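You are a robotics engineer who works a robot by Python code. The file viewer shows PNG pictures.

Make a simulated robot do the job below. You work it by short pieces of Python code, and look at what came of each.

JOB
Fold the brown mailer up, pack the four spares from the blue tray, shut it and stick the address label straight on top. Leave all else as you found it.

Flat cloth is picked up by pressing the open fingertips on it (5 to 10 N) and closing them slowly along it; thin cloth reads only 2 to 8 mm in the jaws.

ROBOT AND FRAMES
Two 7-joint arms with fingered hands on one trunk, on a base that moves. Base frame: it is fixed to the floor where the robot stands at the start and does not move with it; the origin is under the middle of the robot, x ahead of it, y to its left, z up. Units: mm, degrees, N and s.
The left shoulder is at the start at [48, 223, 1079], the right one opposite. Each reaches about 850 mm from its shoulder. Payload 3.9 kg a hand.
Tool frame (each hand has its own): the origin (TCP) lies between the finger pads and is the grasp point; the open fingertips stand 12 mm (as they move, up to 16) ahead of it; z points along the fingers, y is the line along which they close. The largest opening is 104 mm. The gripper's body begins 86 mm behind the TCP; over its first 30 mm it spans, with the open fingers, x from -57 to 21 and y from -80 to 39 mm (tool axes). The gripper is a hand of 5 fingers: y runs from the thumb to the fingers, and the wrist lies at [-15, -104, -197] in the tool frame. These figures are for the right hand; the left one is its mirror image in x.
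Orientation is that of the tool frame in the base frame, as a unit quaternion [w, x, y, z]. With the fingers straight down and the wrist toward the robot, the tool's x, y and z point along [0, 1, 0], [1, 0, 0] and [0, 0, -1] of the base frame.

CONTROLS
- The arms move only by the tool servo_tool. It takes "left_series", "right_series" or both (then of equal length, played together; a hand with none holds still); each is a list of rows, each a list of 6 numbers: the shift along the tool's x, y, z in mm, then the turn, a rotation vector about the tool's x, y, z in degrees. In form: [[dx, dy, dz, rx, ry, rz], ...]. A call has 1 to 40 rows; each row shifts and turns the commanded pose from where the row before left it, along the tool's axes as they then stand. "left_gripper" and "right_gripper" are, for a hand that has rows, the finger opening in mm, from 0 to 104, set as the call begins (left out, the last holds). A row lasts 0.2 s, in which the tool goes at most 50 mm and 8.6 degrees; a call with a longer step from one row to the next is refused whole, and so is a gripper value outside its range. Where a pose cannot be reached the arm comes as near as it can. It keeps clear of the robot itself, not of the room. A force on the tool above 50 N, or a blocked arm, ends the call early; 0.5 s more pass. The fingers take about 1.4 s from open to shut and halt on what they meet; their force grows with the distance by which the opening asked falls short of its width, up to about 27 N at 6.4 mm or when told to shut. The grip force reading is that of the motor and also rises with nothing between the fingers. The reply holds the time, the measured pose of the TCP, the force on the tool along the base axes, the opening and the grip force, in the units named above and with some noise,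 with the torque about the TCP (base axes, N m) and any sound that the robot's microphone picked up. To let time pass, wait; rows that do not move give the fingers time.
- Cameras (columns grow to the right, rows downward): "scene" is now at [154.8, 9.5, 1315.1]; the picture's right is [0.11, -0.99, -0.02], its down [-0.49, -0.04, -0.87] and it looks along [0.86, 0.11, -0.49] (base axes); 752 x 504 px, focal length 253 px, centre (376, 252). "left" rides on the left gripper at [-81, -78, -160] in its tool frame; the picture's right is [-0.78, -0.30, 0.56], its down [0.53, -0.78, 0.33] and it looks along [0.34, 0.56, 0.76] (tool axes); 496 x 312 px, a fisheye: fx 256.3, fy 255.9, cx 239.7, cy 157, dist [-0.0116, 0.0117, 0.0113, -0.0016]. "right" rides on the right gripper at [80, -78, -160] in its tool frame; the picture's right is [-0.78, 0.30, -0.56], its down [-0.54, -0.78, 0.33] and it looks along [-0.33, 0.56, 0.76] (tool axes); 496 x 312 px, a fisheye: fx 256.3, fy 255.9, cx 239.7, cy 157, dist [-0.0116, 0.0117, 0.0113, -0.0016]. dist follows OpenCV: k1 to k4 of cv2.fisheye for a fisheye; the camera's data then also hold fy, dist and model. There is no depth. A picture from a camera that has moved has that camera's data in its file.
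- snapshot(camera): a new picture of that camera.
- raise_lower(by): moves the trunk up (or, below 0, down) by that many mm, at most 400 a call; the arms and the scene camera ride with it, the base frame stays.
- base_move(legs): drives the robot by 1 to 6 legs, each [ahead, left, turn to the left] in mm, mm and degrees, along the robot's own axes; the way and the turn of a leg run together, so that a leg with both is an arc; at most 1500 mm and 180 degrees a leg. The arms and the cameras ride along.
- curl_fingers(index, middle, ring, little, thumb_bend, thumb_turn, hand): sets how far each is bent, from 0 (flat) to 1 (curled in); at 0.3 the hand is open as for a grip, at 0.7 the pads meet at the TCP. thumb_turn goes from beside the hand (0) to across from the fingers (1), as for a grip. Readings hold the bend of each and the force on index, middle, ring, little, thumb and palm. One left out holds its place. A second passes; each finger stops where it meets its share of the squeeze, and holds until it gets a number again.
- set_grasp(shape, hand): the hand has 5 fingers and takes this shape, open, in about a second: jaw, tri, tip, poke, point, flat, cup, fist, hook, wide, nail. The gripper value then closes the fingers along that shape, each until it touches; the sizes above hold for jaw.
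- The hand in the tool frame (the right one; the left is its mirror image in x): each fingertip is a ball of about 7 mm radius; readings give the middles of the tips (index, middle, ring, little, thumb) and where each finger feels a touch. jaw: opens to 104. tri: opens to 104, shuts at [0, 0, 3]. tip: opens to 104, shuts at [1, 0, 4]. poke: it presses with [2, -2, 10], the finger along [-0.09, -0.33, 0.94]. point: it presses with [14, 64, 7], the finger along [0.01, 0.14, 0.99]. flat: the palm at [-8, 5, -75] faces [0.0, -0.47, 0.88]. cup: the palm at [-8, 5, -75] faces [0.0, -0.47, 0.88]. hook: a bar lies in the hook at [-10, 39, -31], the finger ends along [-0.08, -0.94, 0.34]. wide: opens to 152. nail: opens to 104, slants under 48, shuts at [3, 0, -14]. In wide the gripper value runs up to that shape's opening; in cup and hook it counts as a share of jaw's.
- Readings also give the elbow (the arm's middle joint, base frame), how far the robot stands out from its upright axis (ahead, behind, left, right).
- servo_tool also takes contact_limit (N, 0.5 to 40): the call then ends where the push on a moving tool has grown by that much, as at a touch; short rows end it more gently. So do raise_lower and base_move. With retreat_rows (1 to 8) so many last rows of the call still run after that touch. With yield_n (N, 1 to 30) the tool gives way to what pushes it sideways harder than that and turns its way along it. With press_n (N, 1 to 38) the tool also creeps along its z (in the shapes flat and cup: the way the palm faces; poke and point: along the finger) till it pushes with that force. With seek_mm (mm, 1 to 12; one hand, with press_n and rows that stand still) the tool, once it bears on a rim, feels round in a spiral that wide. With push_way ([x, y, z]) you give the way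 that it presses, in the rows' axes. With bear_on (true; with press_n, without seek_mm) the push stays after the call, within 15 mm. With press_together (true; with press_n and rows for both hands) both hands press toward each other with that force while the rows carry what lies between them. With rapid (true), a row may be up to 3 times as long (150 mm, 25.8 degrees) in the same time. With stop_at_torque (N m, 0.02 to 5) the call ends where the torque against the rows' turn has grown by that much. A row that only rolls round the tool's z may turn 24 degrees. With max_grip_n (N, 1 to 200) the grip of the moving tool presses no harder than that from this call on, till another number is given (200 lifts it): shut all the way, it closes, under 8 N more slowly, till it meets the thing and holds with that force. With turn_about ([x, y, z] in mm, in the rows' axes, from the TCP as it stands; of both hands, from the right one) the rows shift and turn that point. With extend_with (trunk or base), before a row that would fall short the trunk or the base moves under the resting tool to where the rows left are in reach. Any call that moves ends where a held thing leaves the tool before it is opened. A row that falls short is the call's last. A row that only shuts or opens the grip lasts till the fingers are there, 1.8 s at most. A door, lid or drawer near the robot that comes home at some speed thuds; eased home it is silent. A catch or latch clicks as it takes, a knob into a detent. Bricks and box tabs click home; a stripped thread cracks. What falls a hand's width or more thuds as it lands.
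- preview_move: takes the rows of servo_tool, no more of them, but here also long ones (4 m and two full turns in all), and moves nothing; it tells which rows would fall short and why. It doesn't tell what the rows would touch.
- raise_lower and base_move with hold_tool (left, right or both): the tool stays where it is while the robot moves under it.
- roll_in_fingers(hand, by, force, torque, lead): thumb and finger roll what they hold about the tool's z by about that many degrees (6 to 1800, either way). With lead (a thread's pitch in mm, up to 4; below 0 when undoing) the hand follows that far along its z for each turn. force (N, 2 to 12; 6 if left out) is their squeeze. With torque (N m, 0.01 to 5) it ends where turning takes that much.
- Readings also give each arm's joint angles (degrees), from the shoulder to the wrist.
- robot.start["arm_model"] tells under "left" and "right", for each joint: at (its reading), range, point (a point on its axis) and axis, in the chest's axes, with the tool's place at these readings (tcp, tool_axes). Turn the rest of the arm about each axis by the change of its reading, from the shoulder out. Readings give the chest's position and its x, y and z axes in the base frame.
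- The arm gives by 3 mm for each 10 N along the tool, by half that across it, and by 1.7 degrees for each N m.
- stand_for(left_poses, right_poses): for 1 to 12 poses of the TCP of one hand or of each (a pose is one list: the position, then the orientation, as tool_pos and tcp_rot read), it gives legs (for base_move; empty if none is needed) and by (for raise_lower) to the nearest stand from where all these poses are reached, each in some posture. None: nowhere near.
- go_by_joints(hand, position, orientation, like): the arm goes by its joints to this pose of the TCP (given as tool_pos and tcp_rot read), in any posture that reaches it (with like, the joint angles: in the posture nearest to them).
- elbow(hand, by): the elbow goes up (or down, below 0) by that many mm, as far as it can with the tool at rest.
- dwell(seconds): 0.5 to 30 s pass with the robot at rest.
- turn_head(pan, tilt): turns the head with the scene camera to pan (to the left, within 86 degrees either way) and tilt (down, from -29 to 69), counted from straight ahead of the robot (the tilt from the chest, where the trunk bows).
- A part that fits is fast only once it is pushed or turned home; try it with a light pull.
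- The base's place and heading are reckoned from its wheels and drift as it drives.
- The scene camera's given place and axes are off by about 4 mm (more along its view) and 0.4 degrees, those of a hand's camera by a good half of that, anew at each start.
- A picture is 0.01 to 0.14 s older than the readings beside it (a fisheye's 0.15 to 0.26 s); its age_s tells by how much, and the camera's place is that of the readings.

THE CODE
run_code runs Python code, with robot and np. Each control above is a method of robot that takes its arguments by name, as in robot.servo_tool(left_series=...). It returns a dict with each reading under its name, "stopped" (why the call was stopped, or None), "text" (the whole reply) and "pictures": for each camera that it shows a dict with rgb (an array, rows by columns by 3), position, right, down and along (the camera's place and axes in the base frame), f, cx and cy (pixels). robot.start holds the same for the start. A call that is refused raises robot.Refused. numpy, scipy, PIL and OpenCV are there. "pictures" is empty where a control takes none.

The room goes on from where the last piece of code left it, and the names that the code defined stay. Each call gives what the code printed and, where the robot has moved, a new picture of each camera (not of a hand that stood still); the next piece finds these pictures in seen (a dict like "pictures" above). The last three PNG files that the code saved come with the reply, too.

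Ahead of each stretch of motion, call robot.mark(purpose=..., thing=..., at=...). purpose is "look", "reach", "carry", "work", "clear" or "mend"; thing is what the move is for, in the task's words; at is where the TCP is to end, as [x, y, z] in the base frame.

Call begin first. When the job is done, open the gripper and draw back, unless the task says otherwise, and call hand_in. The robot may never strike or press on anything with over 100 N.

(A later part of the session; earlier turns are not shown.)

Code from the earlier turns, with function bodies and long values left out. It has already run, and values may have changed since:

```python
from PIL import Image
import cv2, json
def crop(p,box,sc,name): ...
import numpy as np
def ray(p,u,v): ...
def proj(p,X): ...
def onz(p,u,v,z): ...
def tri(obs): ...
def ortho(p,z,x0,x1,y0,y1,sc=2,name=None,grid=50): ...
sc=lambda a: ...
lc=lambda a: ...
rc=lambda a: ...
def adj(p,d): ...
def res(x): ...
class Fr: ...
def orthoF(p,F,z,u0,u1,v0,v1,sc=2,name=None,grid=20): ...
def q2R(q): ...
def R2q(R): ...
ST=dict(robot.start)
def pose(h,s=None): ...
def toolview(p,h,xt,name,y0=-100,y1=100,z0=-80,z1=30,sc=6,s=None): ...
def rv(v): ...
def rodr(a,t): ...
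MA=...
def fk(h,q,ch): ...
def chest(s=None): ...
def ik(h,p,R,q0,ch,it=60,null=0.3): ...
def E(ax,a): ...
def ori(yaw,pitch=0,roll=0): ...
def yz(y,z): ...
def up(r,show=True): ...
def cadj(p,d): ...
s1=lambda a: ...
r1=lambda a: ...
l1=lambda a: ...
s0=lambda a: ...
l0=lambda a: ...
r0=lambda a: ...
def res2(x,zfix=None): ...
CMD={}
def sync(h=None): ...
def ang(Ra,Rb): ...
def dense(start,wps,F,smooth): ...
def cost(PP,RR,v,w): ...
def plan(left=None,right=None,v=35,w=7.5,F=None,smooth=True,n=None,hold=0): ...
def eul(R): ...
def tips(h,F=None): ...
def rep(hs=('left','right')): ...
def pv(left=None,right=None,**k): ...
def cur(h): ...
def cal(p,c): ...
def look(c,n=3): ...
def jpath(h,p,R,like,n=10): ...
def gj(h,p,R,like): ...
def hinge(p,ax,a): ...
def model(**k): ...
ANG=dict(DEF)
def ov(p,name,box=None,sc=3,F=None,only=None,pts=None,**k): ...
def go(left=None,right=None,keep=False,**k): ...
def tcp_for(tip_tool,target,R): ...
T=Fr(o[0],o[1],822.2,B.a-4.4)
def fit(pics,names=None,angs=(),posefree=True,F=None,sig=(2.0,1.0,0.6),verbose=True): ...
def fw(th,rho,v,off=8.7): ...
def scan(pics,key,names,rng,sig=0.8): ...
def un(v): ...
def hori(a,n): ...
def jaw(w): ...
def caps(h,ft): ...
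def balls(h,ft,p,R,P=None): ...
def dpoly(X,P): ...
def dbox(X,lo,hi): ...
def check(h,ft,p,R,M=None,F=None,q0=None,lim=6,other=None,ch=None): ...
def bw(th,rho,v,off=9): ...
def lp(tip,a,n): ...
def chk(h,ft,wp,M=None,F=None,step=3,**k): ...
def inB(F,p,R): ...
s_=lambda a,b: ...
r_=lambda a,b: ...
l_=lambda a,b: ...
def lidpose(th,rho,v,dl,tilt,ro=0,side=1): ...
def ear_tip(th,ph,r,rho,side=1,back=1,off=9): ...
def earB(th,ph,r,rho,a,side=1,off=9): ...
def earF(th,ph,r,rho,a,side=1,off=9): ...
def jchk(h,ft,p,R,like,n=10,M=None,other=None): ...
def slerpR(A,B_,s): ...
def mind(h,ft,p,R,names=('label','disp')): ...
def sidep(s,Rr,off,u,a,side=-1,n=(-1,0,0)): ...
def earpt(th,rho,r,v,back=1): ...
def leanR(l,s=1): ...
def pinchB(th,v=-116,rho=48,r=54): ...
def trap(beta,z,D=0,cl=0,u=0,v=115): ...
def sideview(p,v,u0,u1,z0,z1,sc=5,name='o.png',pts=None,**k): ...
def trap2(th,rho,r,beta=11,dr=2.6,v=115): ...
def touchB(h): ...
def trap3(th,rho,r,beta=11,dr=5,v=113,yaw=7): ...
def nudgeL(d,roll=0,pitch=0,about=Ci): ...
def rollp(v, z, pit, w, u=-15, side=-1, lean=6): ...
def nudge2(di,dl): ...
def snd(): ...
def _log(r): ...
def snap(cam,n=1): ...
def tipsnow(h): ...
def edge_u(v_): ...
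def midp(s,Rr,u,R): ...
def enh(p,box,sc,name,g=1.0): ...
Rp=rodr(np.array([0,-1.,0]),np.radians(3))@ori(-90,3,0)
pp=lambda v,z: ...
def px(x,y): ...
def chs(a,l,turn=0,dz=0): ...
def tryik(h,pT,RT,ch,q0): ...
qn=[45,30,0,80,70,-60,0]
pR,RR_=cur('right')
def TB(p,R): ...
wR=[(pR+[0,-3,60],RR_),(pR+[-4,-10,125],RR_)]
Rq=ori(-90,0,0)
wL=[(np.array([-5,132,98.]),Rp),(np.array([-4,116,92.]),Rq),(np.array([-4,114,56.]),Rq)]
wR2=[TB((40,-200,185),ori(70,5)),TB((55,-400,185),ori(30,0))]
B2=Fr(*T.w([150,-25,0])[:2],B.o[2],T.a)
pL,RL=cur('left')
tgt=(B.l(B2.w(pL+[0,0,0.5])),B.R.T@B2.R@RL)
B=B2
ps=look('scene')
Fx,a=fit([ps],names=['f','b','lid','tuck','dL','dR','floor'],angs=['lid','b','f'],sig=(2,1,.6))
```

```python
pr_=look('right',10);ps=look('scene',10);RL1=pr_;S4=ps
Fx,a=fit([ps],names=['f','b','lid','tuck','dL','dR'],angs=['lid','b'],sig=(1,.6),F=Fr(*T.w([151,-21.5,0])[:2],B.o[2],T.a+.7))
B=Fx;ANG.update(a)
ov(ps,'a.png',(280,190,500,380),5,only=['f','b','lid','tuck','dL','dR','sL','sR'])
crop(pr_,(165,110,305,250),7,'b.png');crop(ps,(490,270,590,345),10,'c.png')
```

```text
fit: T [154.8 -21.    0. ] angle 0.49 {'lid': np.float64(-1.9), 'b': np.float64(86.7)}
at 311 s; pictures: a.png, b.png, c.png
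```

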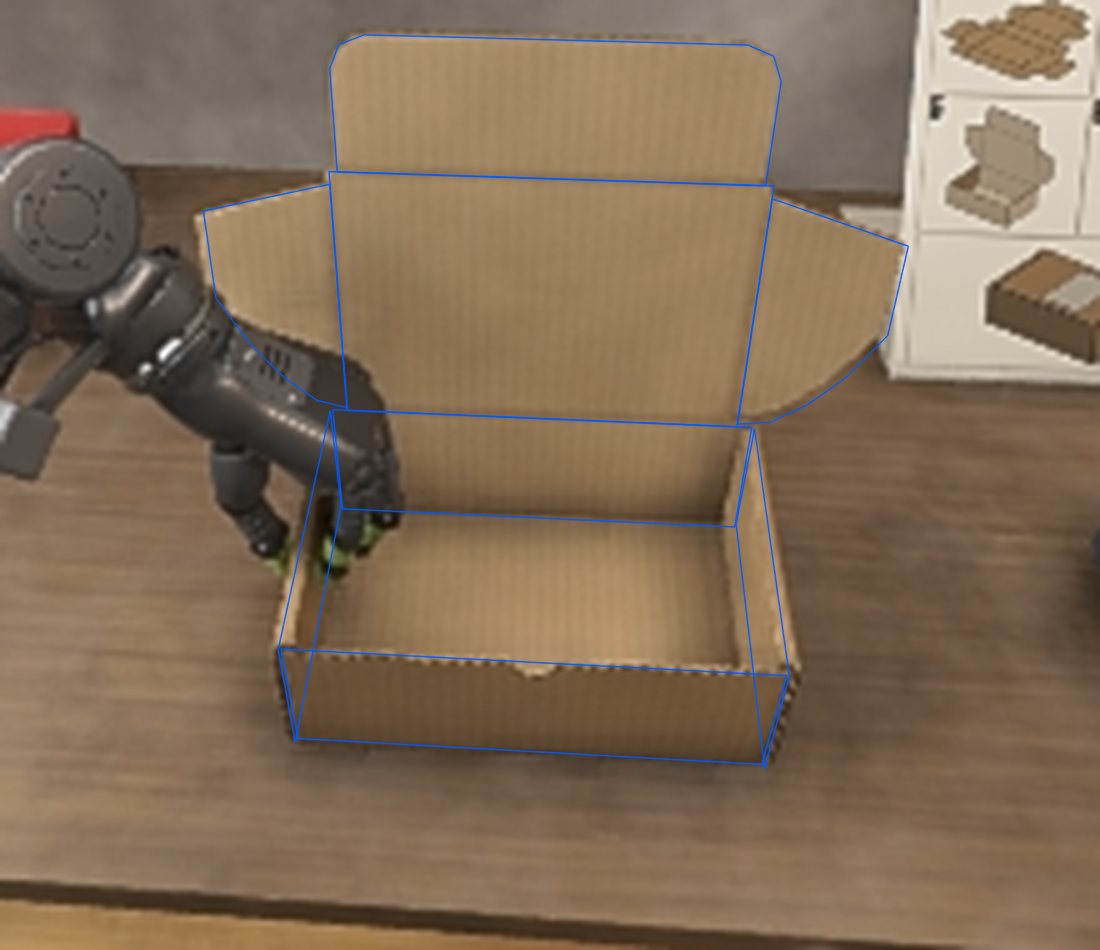

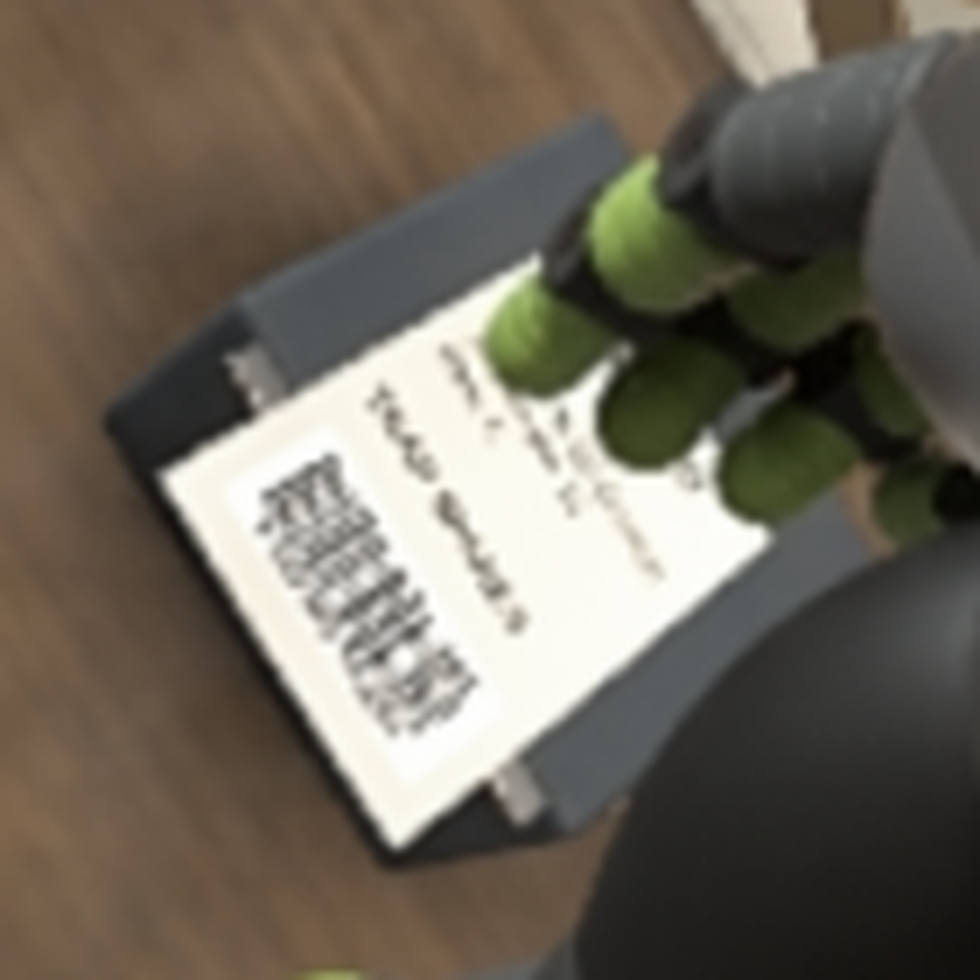

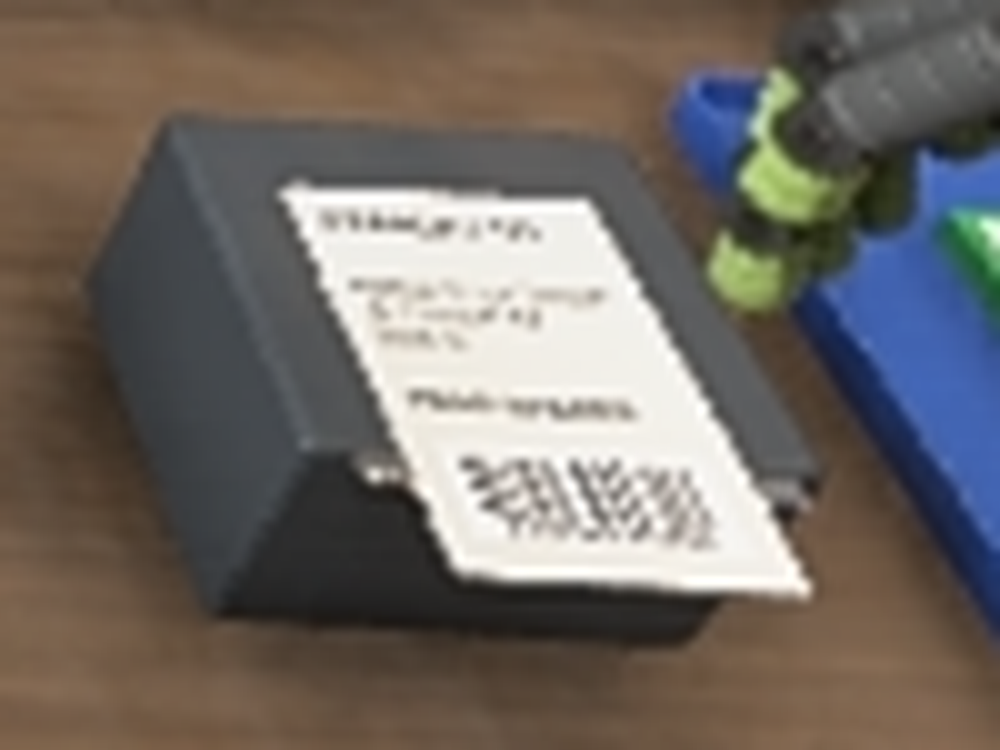

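```python
for n,o in {'FL':[(S4,490+46.0,270+57.6),(RL1,165+158/7,110+475/7)],'FR':[(S4,490+81.2,270+59.6),(RL1,165+397/7,110+852/7)],'dispFL':[(S4,490+30.5,270+44.8),(RL1,165+240/7,110+298/7)],'dispBL':[(S4,490+17.0,270+11.8),(RL1,165+603/7,110+115/7)],'dispFR':[(S4,490+82.2,270+47.2),(RL1,165+565/7,110+830/7)]}.items():
    X,e=tri(o);print(n,T.l(X),np.round(e,1))
sync();pL,RL=cur('left')
robot.mark(purpose="clear",thing="folded mailer",at=T.w([60,310,165]).tolist())
r=go(left=[(pL+[0,0,2],RL)],lg=44,hold=1,quiet=True,max_grip_n=200)
wL=[(pL+[-2,2,55],RL),TB((115,190,150),ori(-75,8)),TB((60,310,165),ori(-55,15))]
wR=[TB((60,-525,130),ori(4,0))]
r=go(left=wL,right=wR,v=30)
robot.mark(purpose="reach",thing="red spare in the blue tray",at=T.w([118,-592,12]).tolist())
r=robot.base_move(legs=[[30,-62,0]]);up(r,False);sync();rep()
print(ST['robot x, y, heading'],T.l(CMD['right'][0]))
```

```text
FL [  92.6 -359.5   70.7] [0. 0.]
FR [  94.4 -438.4   67.6] [0.5 0.5]
dispFL [ 127.8 -338.8   68.2] [0.2 0.2]
dispBL [ 233.4 -340.2   69.7] [0.4 0.4]
dispFR [ 125.9 -455.    70.5] [1.2 1.2]
t 315.8 stopped: None
left tcp [-92.3 331.7 164.6] ypr [-55.2  15.    0.2] err [-0.3 -0.1 -0.4] 0.3 F [-0.5 -0.9 -0.4] w 43.2 ff [0.1, 0.0, 0.1, 0.0, 0.0, 0.1]
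   idx [-80.9 304.4 168.4] mid [-66.7 313.7 168.6] thumb [-108.2  354.1  154.3] q [ 23  54   2 105  95 -81 -38]
right tcp [ -98.5 -502.5  128.6] ypr [3.6 0.  0.5] err [ 0.7  0.6 -1.4] 0.5 F [-0.1  1.   0. ] w 71.4 ff [0.0, 0.0, 0.1, 0.0, 0.1, 0.1]
   idx [ -55.9 -494.4  124. ] mid [ -54.5 -510.8  125.1] thumb [-142.2 -505.8  125.1] q [-12  60  38 108  67 -80  -2]
t 317.5 stopped: None
left tcp [-58.4 271.8 166. ] ypr [-55.2  15.    0.2] err [0. 0. 0.] 0.0 F [ 0.4 -0.7 -0.2] w 43.2 ff [0.0, 0.1, 0.1, 0.0, 0.1, 0.0]
   idx [-47.  244.5 169.8] mid [-32.9 253.7 170. ] thumb [-74.4 294.1 155.7] q [ 24  54   2 106  95 -81 -38]
right tcp [ -65.1 -562.3  131.4] ypr [3.4 0.  0.5] err [0. 0. 0.] 0.0 F [0.4 0.2 0.4] w 71.4 ff [0.0, 0.1, 0.0, 0.0, 0.0, 0.1]
   idx [ -22.5 -554.3  126.8] mid [ -21.1 -570.7  127.9] thumb [-108.9 -565.4  127.9] q [-12  60  38 108  67 -80  -2]
[221.0, -76.5, 10.9] [  94.5 -583.9  131.4]
at 317 s; pictures: scene, right, left
```

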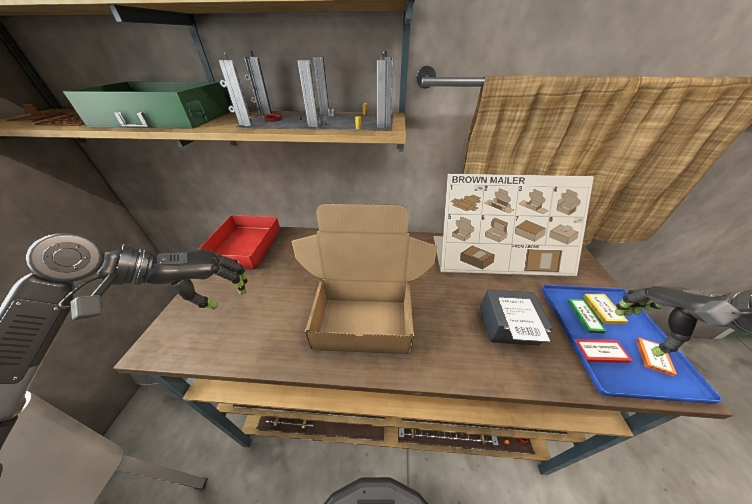

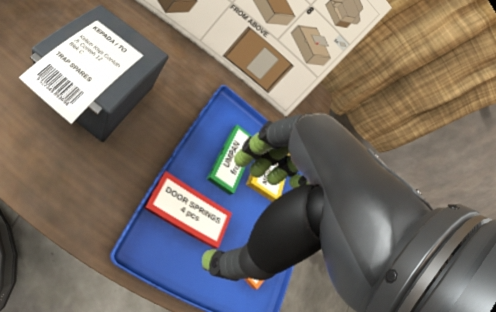

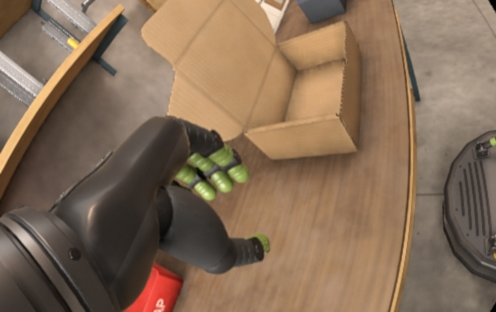

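```python
pr_=look('right',10);ps=look('scene',10);RL2=pr_;S5=ps;LL2=look('left',8)
crop(pr_,(130,110,310,300),5.5,'a.png');crop(ps,(555,280,695,390),8,'b.png');crop(pr_,(10,0,180,150),6,'c.png')
```

```text
at 317 s; pictures: a.png, b.png, c.png
```

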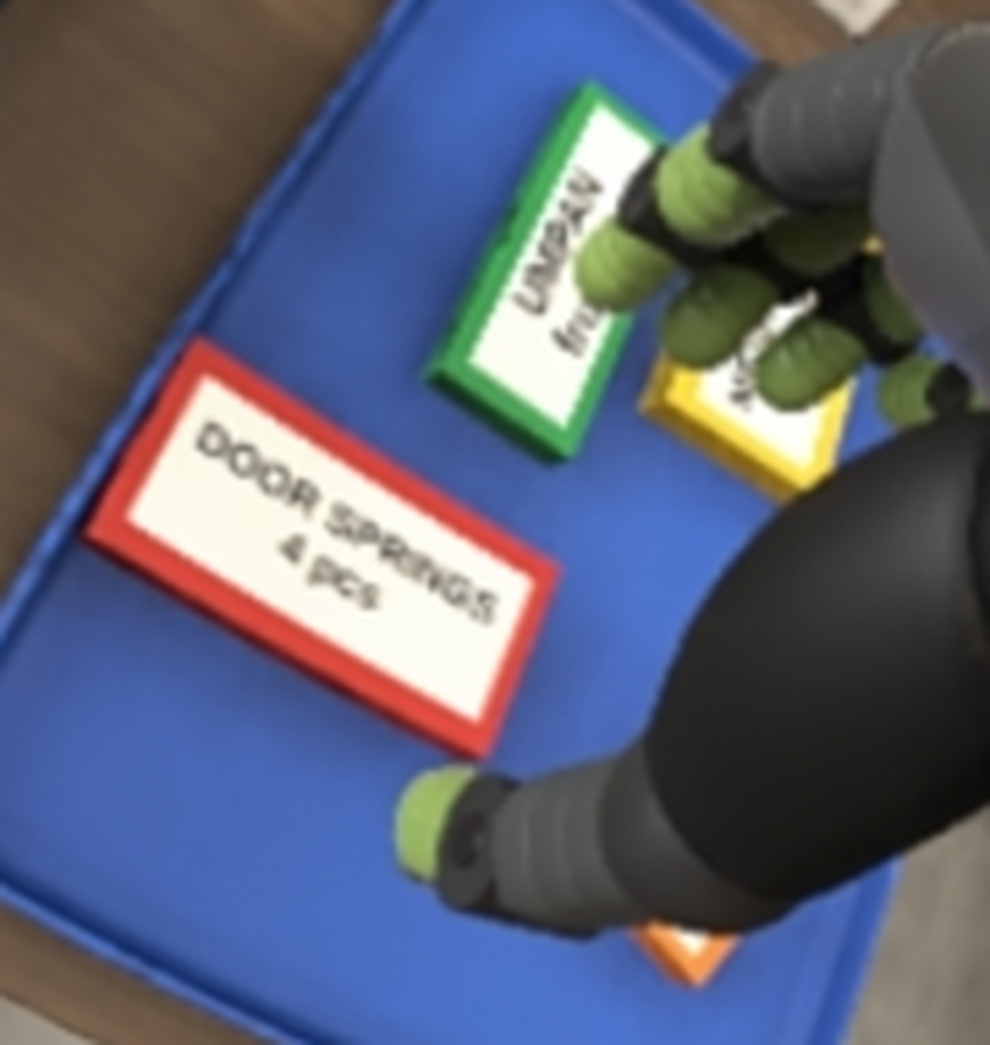

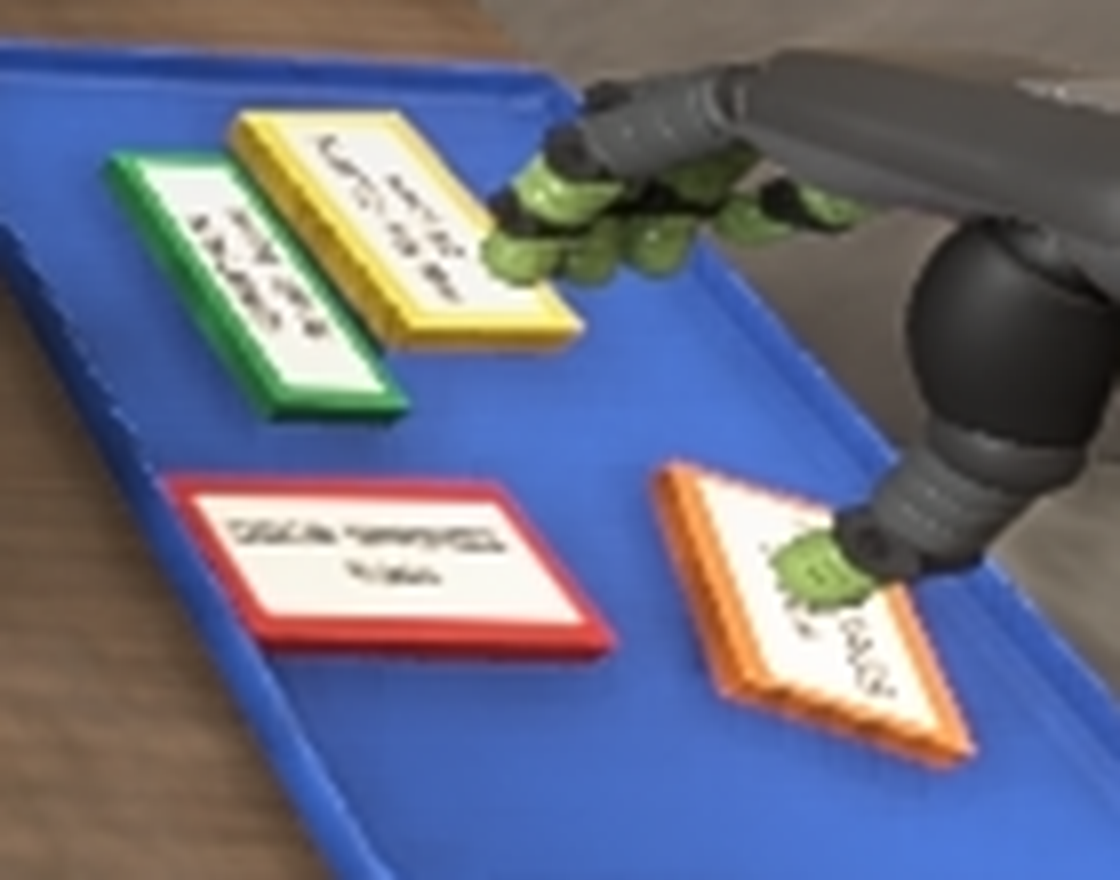

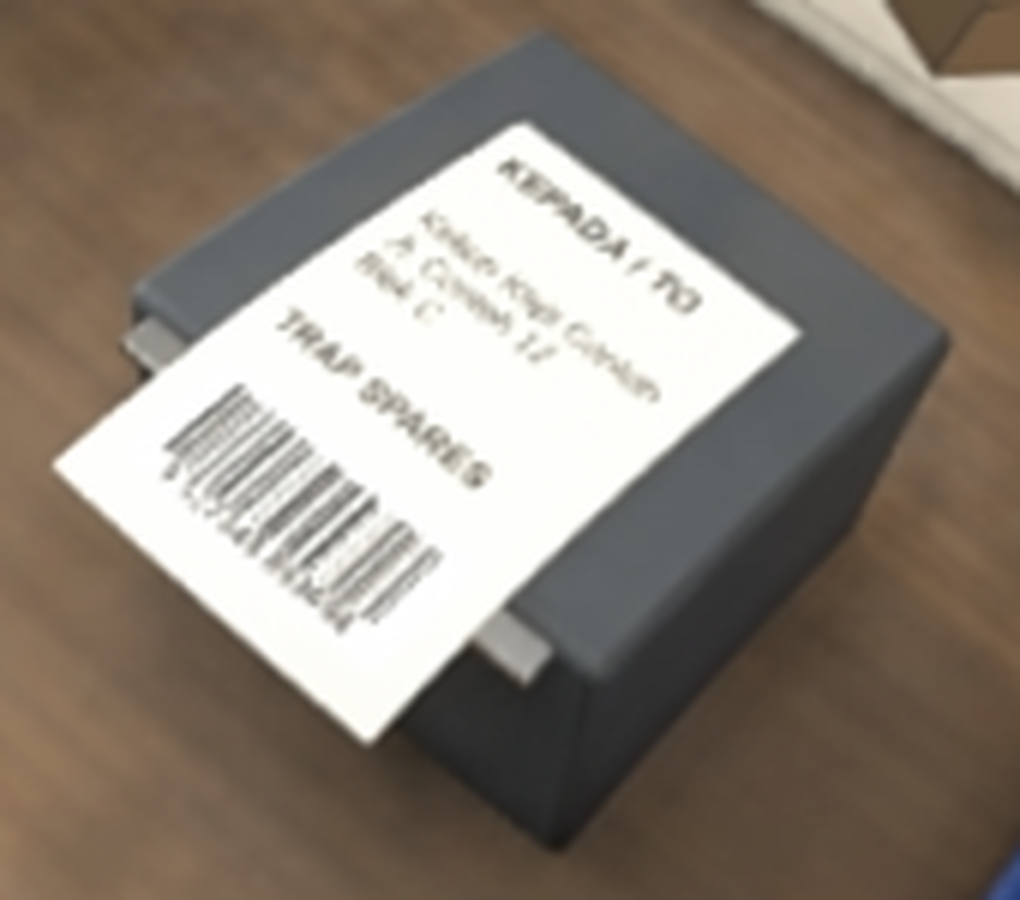

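```python
rr=lambda x,y:(RL2,130+x/5.5,110+y/5.5);ss=lambda x,y:(S5,555+x/8,280+y/8)
O={'redBL':[rr(197,337),ss(160,476)],'redBR':[rr(562,570),ss(498,480)],'redFR':[rr(486,757),ss(620,642)],
   'redLabBL':[rr(204,373),ss(187,493)],'redLabBR':[rr(533,577),ss(489,499)],'redLabFR':[rr(476,725),ss(586,625)],'redLabFL':[rr(124,520),ss(270,617)],
   'grBL':[rr(588,80),ss(112,152)],'grFL':[rr(427,372),ss(276,402)],'grFR':[rr(572,458),ss(411,408)],
   'grLabBL':[rr(596,102),ss(143,164)],'grLabFL':[rr(467,362),ss(284,387)],'grLabFR':[rr(565,430),ss(385,392)],
   'yeFL':[rr(660,410),ss(408,327)],'orFL':[rr(700,983),ss(740,680)]}
for n,o in O.items():
    X,e=tri(o);print(n,T.l(X),np.round(e,1))
for n,q in {'redFLtop':rr(87,535),'grFLbot':rr(427,381),'grFRbot':rr(558,463),'yeFLbot':rr(642,406)}.items(): print(n,T.l(onz(*q,T.o[2]+(12 if 'top' in n else 0))))
for n,q in {'grFLbot':ss(266,420),'grFRbot':ss(398,423),'yeFLbot':ss(388,349),'redFRbot':ss(600,660),'orFLbot':ss(722,697)}.items(): print(n,T.l(onz(*q,T.o[2]+0)))
```

```text
redBL [ 137.5 -537.4   13.7] [0.4 0.4]
redBR [ 141.5 -636.8   15.1] [1.3 1.3]
redFR [  91.7 -637.8   15.9] [0.6 0.6]
redLabBL [ 132.1 -542.8   13.4] [0.8 0.8]
redLabBR [ 136.1 -631.5   13.7] [0.9 0.9]
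redLabFR [  97.4 -633.4   14. ] [0.5 0.5]
redLabFL [  93.5 -544.5   14.9] [0.1 0.1]
grBL [ 267.6 -587.7   11.9] [0. 0.]
grFL [ 165.  -586.3   13.9] [1.5 1.5]
grFR [ 168.7 -629.2   11.7] [0.3 0.3]
grLabBL [ 258.5 -591.2   16.8] [0. 0.]
grLabFL [ 174.1 -594.8   10.9] [0.5 0.5]
grLabFR [ 173.9 -624.4   11.8] [0.3 0.3]
yeFL [ 197.8 -646.6   11. ] [2.2 2.2]
orFL [  81.2 -700.3    3.5] [22.2 22.2]
redFLtop [  87.2 -540.    12. ]
grFLbot [ 169.  -591.3    0. ]
grFRbot [ 171.4 -631.3    0. ]
yeFLbot [ 200.1 -646.4    0. ]
grFLbot [ 169.6 -592.3    0. ]
grFRbot [ 171.4 -633.2    0. ]
yeFLbot [ 199.5 -646.7    0. ]
redFRbot [  95.4 -643.9    0. ]
orFLbot [  86.5 -670.9    0. ]
at 317 s; pictures: none, as the robot has not moved
```

```python
Fx,a=fit([S5,LL2],names=['f','b','lid','tuck','dL','dR','sL','sR'],angs=['lid','b','dL','dR'],sig=(1.5,1,.6));ov(S5,'a.png',(260,190,480,380),5,F=Fx,only=['f','b','lid','tuck','dL','dR','sL','sR'],**a)
B=Fx;ANG.update(a)
Rr=ori(2.4)
r=go(right=[(np.array([113,-584,70.]),Rr),(np.array([114.8,-584,22.]),Rr)],F=T,rg=62,v=26,quiet=True)
r=go(right=[(np.array([114.8,-584,11.]),Rr)],F=T,v=1.6,contact_limit=2.5,keep=True)
print(T.l(pose('right')[0]),ST['right_fingertips'])
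```

```text
fit: T [153.9 -15.7   0. ] angle 1.05 {'lid': np.float64(-1.1), 'b': np.float64(86.5), 'dL': np.float64(-8.4), 'dR': np.float64(-2.8)}
t 320.8 stopped: stopped in row 7 (right hand): the force on the tool changed by as much as was asked; the commanded pose now lies on the row's line, as far along as the tool got
  ! right_touch: [-, [-7.6, 37.5, 12.1], -, -, -]
right tcp [ -49.8 -567.3   12.8] ypr [ 1.4 -0.2 -0.1] err [-0.3  0.2  1.8] 0.3 F [-0.3 -0.9 -0.8] w 61.6 ff [0.0, 0.4, 0.0, 0.1, 0.0, 0.1]
   idx [ -12.8 -560.5    8.7] mid [ -11.5 -577.2    8.7] thumb [ -88.5 -567.9    9.7] q [-10  53  24  99  58 -65  -5]
[ 114.5 -583.8   12.8] [[5.9, 37.2, 3.9], [-10.8, 38.1, 3.9], [-28.1, 38.5, -0.1], [-42.2, 41.2, -12.2], [0.4, -38.7, 3.3]]
at 321 s; pictures: scene, right, a.png
```

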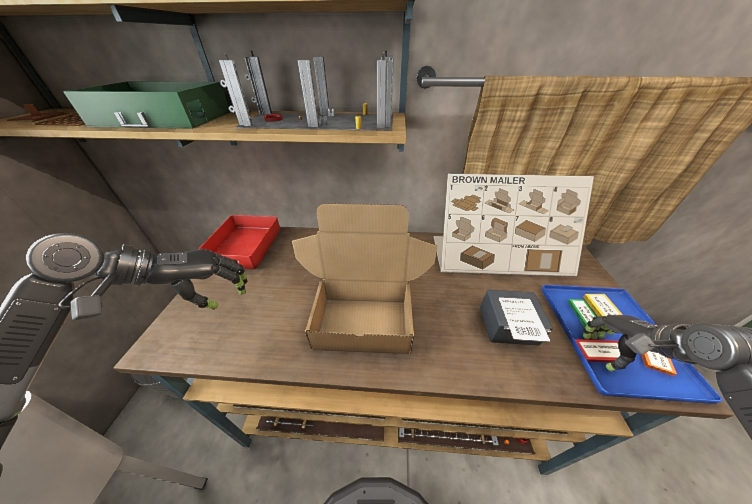

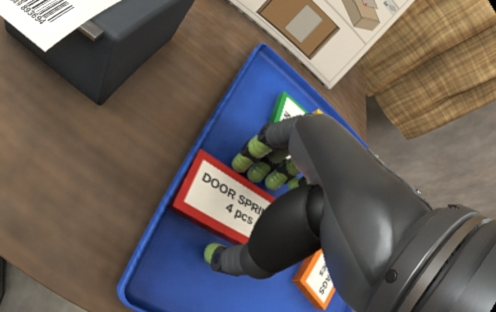

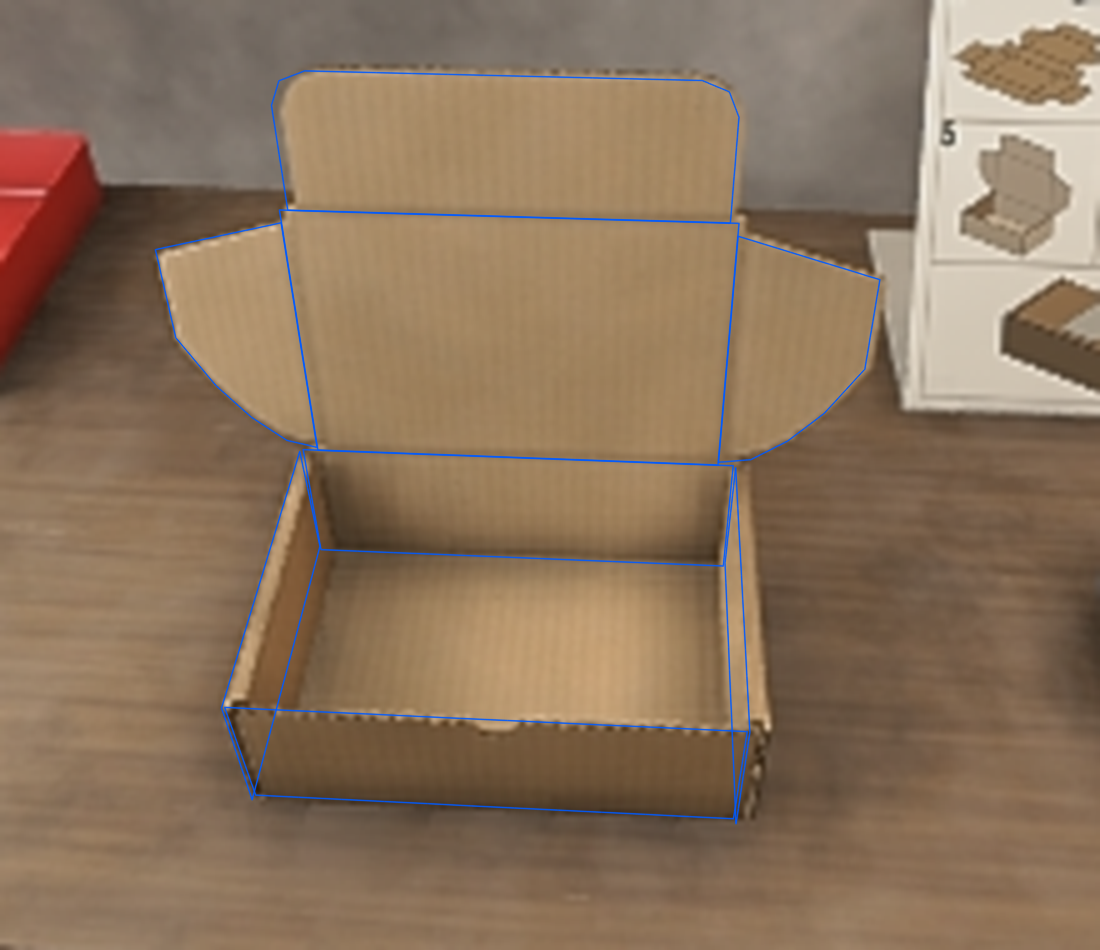

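```python
B=Fr(*B.w([0,-4,0])[:2],B.o[2],B.a)
r=go(right=[(np.array([114.8,-584,13.3]),Rr)],F=T,rg=0,max_grip_n=10,hold=2)
print(touchB('right'))
def carry(p0T,y0,vb,zb,yb=0,ub=0,zc=135):
    p0T=np.array(p0T,float);pe=T.l(B.w([ub,vb,zb]));ye=yb+B.a-T.a
    pre=T.l(B.w([ub-6,vb-14,zc-12]))
    mid=np.array([min(p0T[0],140)*.5+65,-400,zc+8])
    return [(p0T+[0,0,30],ori(y0)),(np.r_[p0T[:2]*.7+mid[:2]*.3,zc-18],ori(y0*.8+ye*.2)),(mid,ori(y0*.5+ye*.5)),(np.array([pre[0]-14,-200,zc+8]),ori(y0*.1+ye*.9)),(pre,ori(ye)),(pe+[0,0,55],ori(ye)),(pe,ori(ye))]
wc=carry(T.l(pose('right')[0]),2.4,50,18)
chk('right',jaw(50),[TB(*w) for w in wc],step=2)
pv(right=wc,F=T,v=45)
```

```text
t 321.8 stopped: None
  ! left_mean force: [0.03, 0.04, -0.06]
  ! right_mean force: [0.07, -0.25, 0.14]
  ! right_touch: [[5.7, 23.2, 3.6], [-12.1, 23.2, 3.8], [-28.1, 23.7, 0.8], -, [0.1, -26.5, 1.9]]
right tcp [ -49.9 -563.5   13.3] ypr [ 1.3  0.3 -0. ] err [-0.5  0.   0. ] 0.3 F [0.4 0.8 0.3] w 47.1 ff [1.4, 0.4, 1.5, 0.1, 3.3, 0.0]
   idx [ -20.9 -556.1    9.3] mid [ -19.1 -573.5    9.2] thumb [ -83.4 -562.6   10.1] q [-11  53  24 100  58 -65  -5]
[[-26.9, -557.3, 9.8], [-26.4, -575.1, 9.6], [-25.6, -591.0, 12.6], None, [-76.4, -564.0, 11.3]]
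   [ -49 -550   79] q [-11  59  27 105  62 -71   2]  []
   [ -46 -498  121] q [ -9  66  23 114  62 -73  16]  []
   [ -42 -433  138] q [  1  76   6 122  61 -70  34]  []
   [ -38 -365  143] q [ 30  71 -22 127  54 -80  45]  []
   [ -33 -297  143] q [ 46  61 -39 129  48 -89  55]  []
   [ -28 -228  143] q [ 61  51 -56 128  45 -95  65]  []
   [ -23 -160  143] q [ 73  41 -71 124  45 -96  76]  []
   [-18 -92 141] q [ 83  30 -83 117  47 -95  86]  []
   [-13 -24 136] q [ 89  18 -90 108  50 -92  93]  []
   [ -5  40 119] q [ 90   6 -94  96  50 -88  95]  []
   [ 0 50 52] q [ 82   4 -97  91  43 -84  95]  []
   [ 0 50 18] q [ 77   4 -97  88  37 -83  94]  ['m3/floor 5', 'm3/table 9']
[18] every row is in reach
right fingertips at the last pose, as now bent (base frame): [[701.0, 105.0, 837.0], [704.0, 88.0, 837.0], [704.0, 71.0, 840.0], [706.0, 57.0, 853.0], [640.0, 92.0, 838.0]]
at 322 s; pictures: scene, right
```

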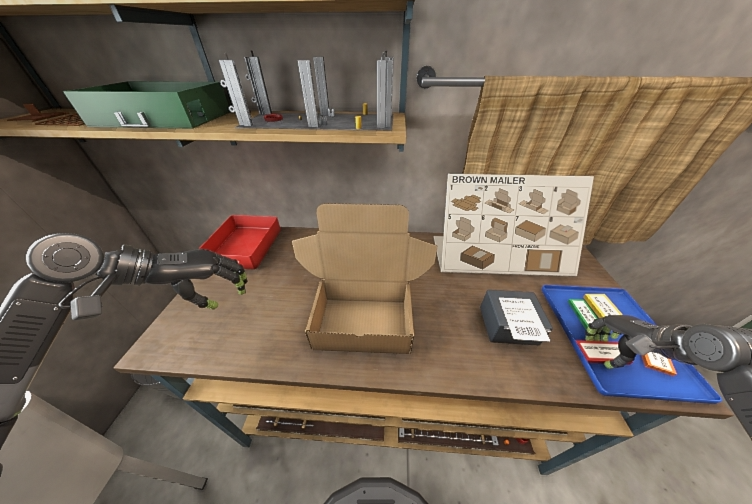

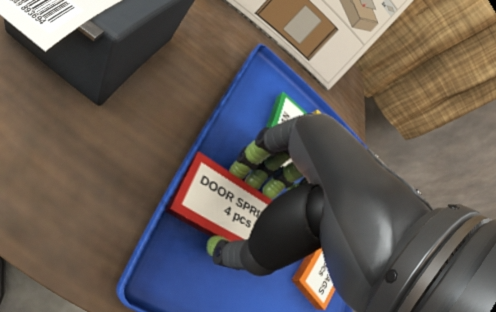

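```python
wc=carry(T.l(pose('right')[0]),2.4,51,20)
robot.mark(purpose="carry",thing="red spare (door springs) into the mailer",at=B.w([0,51,13]).tolist())
r=go(right=wc,F=T,v=40)
print(touchB('right'))
pr_=look('right');ps=look('scene');ov(ps,'a.png',(280,240,460,380),5,only=['floor'])
```

```text
t 327.0 stopped: None
  ! right_touch: [[5.6, 25.6, 3.5], [-10.9, 24.0, 4.4], [-27.3, 24.8, -0.2], -, [-0.4, -25.9, 3.7]]
right tcp [ 0.1 50.6 22.5] ypr [ 0.2 -0.1 -0.1] err [ 0.1 -0.4  2.5] 0.2 F [ 0.2 -0.5 -0.5] w 44.1 ff [4.5, 2.8, 1.6, 0.1, 8.8, 0.1]
   idx [29.3 57.4 18.2] mid [28.8 39.6 18.7] thumb [-30.8  51.3  19.4] q [ 64   4 -81  89  25 -91  83]
[[25.7, 56.3, 19.0], [24.2, 39.8, 18.1], [25.0, 23.4, 22.7], None, [-25.8, 50.1, 18.8]]
at 327 s; pictures: scene, right, a.png
```

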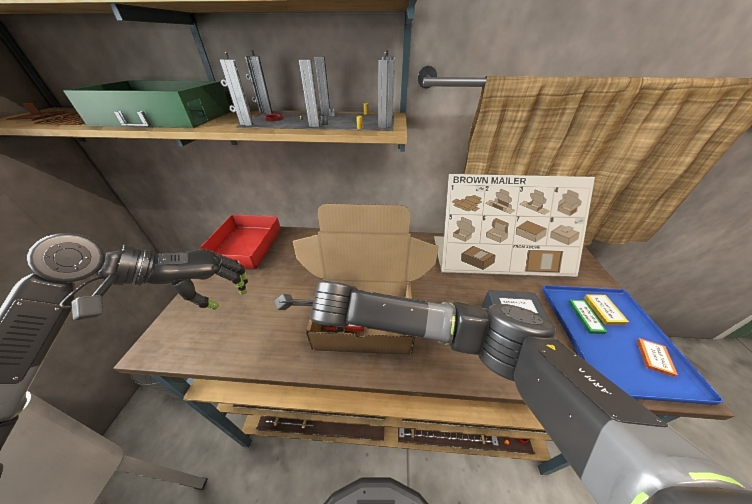

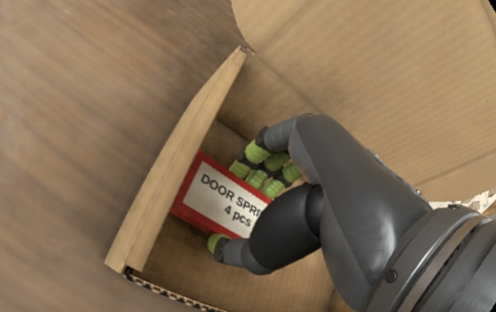

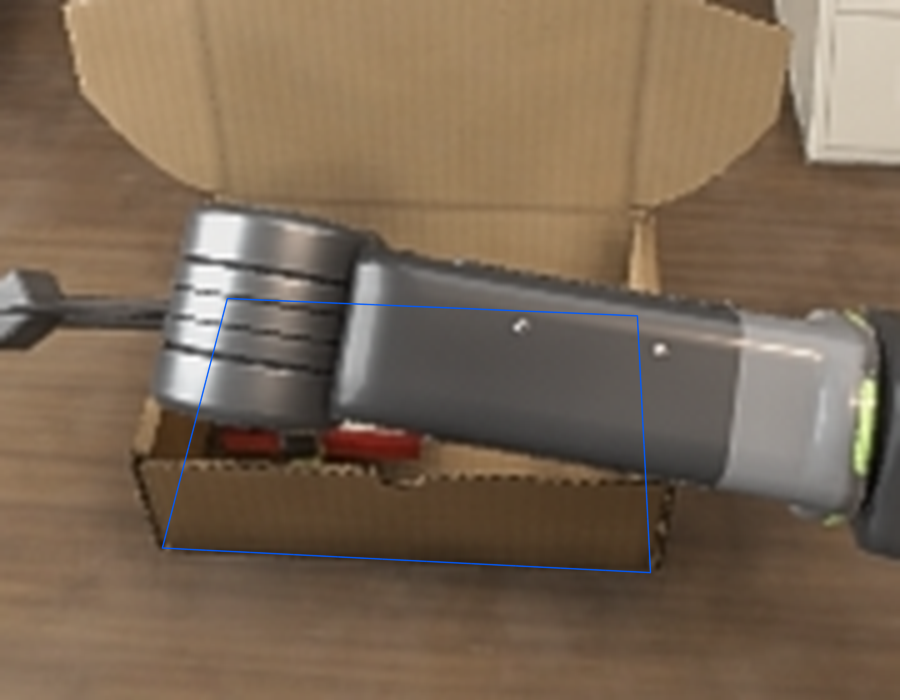

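```python
r=go(right=[(np.array([0,51,11.5]),ori(0))],v=2.5,contact_limit=2.5,keep=True)
r=go(right=[(cur('right')[0]+[0,0,.5],ori(0))],rg=60,hold=1,quiet=True)
ps=look('scene',10);S6=ps
crop(ps,(555,280,695,390),8,'b.png')
```

```text
t 328.2 stopped: None
  ! right_touch: [[6.0, 25.2, 3.5], [-11.9, 24.2, 3.8], [-27.5, 23.9, -0.2], -, [0.4, -25.8, 3.5]]
right tcp [ 1.3 50.3 13.9] ypr [ 0.  -0.3 -0.2] err [ 1.3 -0.7  2.4] 0.3 F [-0.3 -0.4  0. ] w 44.1 ff [4.5, 2.6, 1.7, 0.0, 8.7, 0.0]
   idx [30.5 57.1  9.5] mid [29.9 39.3 10. ] thumb [-29.6  51.1  10.9] q [ 64   4 -82  88  24 -90  83]
at 329 s; pictures: scene, right, b.png
```

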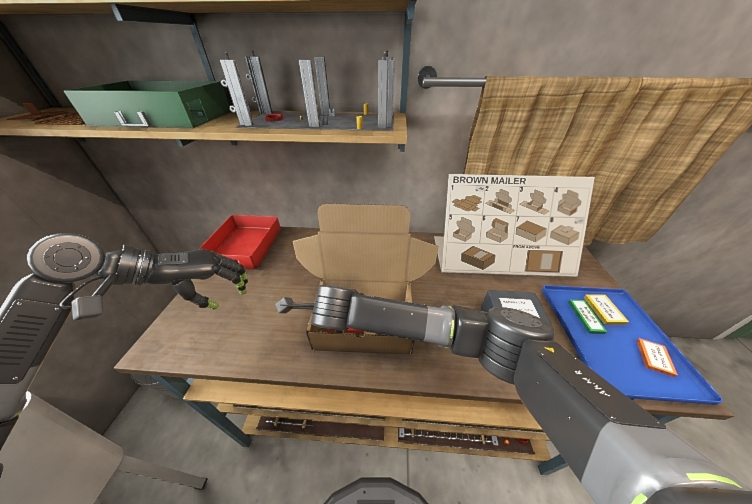

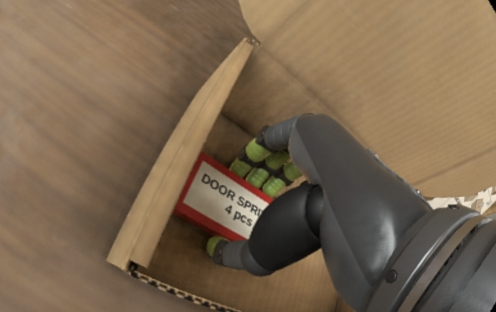

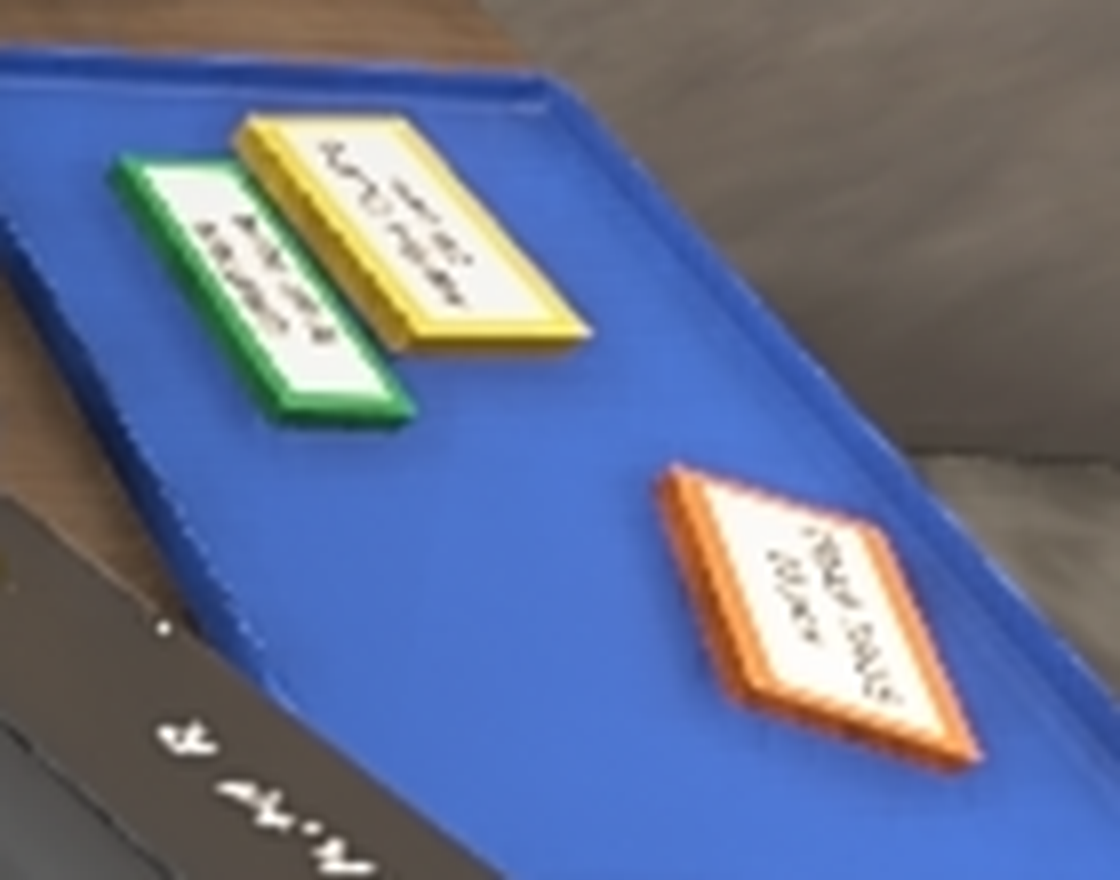

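```python
C={'orange':[(677,463),(878,524),(984,760),(748,682)],'green':[(119,155),(236,158),(417,412),(282,408)],'yellow':[(248,114),(404,117),(593,335),(412,333)]}
for n,c in C.items():
    P=np.array([T.l(onz(S6,555+q[0]/8,280+q[1]/8,T.o[2]+(13 if n!='yellow' else 14))) for q in c])
    e=np.roll(P,-1,0)-P
    print(n,np.round(P.mean(0)[:2],1),np.round(np.linalg.norm(e,axis=1)),np.round(np.degrees(np.arctan2(e[:,1],e[:,0]))),np.round(P[:,:2]).tolist())
def back(p1T,y1,zc=135):
    sync('right');p0=T.l(CMD['right'][0]);y0=eul(T.R.T@CMD['right'][1])[0];p1T=np.array(p1T,float)
    mid=np.array([min(p1T[0],180)*.5+62,-420,zc+5])
    return [(p0+[0,0,50],ori(y0)),(np.r_[p0[:2]+[-8,-16],zc-20],ori(y0)),(np.array([p0[0]-28,-200,zc]),ori(y0*.85+y1*.15)),(mid,ori(y0*.45+y1*.55)),(np.r_[p1T[:2]*.8+mid[:2]*.2,p1T[2]+45],ori(y0*.05+y1*.95)),(p1T,ori(y1))]
wb_=back((111,-706,62),-111)
chk('right',jaw(62),[TB(*w) for w in wb_],step=2)
pv(right=wb_,F=T,v=45);
```

```text
orange [ 112.1 -705.2] [48. 76. 51. 76.] [-110.  160.   69.  -22.] [[156.0, -696.0], [139.0, -742.0], [68.0, -715.0], [86.0, -668.0]]
green [ 217.8 -607.8] [ 40. 100.  41. 100.] [ -88. -180.   92.   -0.] [[267.0, -588.0], [269.0, -628.0], [168.0, -628.0], [167.0, -587.0]]
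yellow [ 244.6 -670.8] [55. 90. 58. 91.] [ -87. -177.   93.    1.] [[289.0, -642.0], [291.0, -696.0], [201.0, -701.0], [198.0, -644.0]]
   [-2 48 81] q [ 74   5 -83  93  35 -95  85]  []
   [-15   6 123] q [ 84  11 -87 103  46 -97  95]  []
   [-23 -61 130] q [ 91  22 -93 113  52 -95 103]  []
   [ -29 -129  133] q [ 95  32 -98 121  53 -93 106]  []
   [ -34 -196  136] q [  97   43 -100  126   54  -94  107]  []
   [ -38 -264  138] q [  99   51 -101  128   56  -98  113]  []
   [ -41 -332  139] q [  99   59 -101  127   57 -101  116]  []
   [ -44 -400  140] q [  99   67 -101  123   58 -103  118]  []
   [ -47 -467  137] q [  97   73  -99  117   57 -104  119]  []
   [ -49 -535  128] q [  93   77  -96  108   57 -104  119]  []
   [ -52 -601  115] q [  89   78  -94   96   57 -103  120]  []
   [ -55 -661   86] q [ 83  77 -92  83  57 -98 120]  []
   [ -56 -685   62] q [ 78  75 -89  77  57 -94 119]  []
[21] every row is in reach
right fingertips at the last pose, as now bent (base frame): [[709.0, -676.0, 880.0], [693.0, -671.0, 880.0], [677.0, -668.0, 884.0], [663.0, -661.0, 895.0], [722.0, -604.0, 881.0]]
at 329 s; pictures: scene
```

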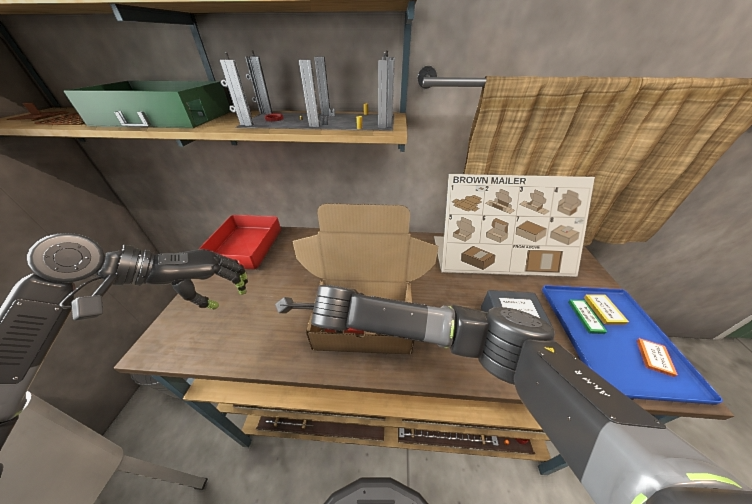

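```python
wb_=back((186,-607,58),-89.5)
chk('right',jaw(60),[TB(*w) for w in wb_],step=3)
robot.mark(purpose="reach",thing="green spare in the blue tray",at=T.w([186,-607,13]).tolist())
r=go(right=wb_,F=T,v=42)
pr_=look('right',6);ps=look('scene',4)
def drawbox(p,name,boxes,box=None,sc=3):
    H,W=p['rgb'].shape[:2];box=box or(0,0,W,H)
    im=np.array(Image.fromarray(p['rgb']).crop(box).resize((int((box[2]-box[0])*sc),int((box[3]-box[1])*sc)),Image.LANCZOS))
    for F,(u,v,z,L,Wd,y) in boxes:
        P=np.array([u,v,z])+(E('z',y)@np.array([[L/2,Wd/2,0],[-L/2,Wd/2,0],[-L/2,-Wd/2,0],[L/2,-Wd/2,0]]).T).T
        Q=np.vstack([np.linspace(P[i],P[(i+1)%4],12) for i in range(4)]);uv=(proj(p,F.w(Q))-box[:2])*sc
        cv2.polylines(im,[np.round((uv-.5)*8).astype(np.int32)],True,(255,0,255),1,cv2.LINE_AA,3)
    Image.fromarray(im).save(name)
SPB={'green':(217.5,-608,13,100,41,0.5),'yellow':(244.6,-670.8,14,90,57,2.5),'orange':(112.1,-705.2,13,76,50,-21)}
drawbox(pr_,'a.png',[(T,b) for b in SPB.values()],(100,60,360,312),4)
```

```text
[ -8  38 112] q [ 78   7 -82  97  39 -97  87]  []
   [-25 -59 130] q [ 87  22 -89 113  48 -98  99]  []
   [ -33 -159  134] q [ 92  39 -94 125  51 -94 101]  []
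   [ -28 -260  138] q [ 94  53 -95 127  52 -95 104]  []
   [ -15 -360  140] q [ 94  64 -95 122  53 -96 104]  []
   [  -1 -457  134] q [ 92  69 -94 111  53 -97 106]  []
   [  14 -545  106] q [ 88  68 -93  93  54 -98 112]  []
   [  21 -588   58] q [ 80  66 -91  82  53 -91 113]  []
t 334.2 stopped: None
right tcp [  18.1 -589.2   56.5] ypr [-90.7   0.1   0.2] err [-3.1 -1.4 -1.5] 0.3 F [ 0.2 -0.3 -0.3] w 60.4 ff [0.0, 0.1, 0.0, 0.1, 0.0, 0.0]
   idx [  24.1 -626.3   51.5] mid [   7.3 -625.7   51.9] thumb [  18.3 -551.    53.7] q [ 67  66 -72  83  46 -96 110]
at 334 s; pictures: scene, right, a.png
```

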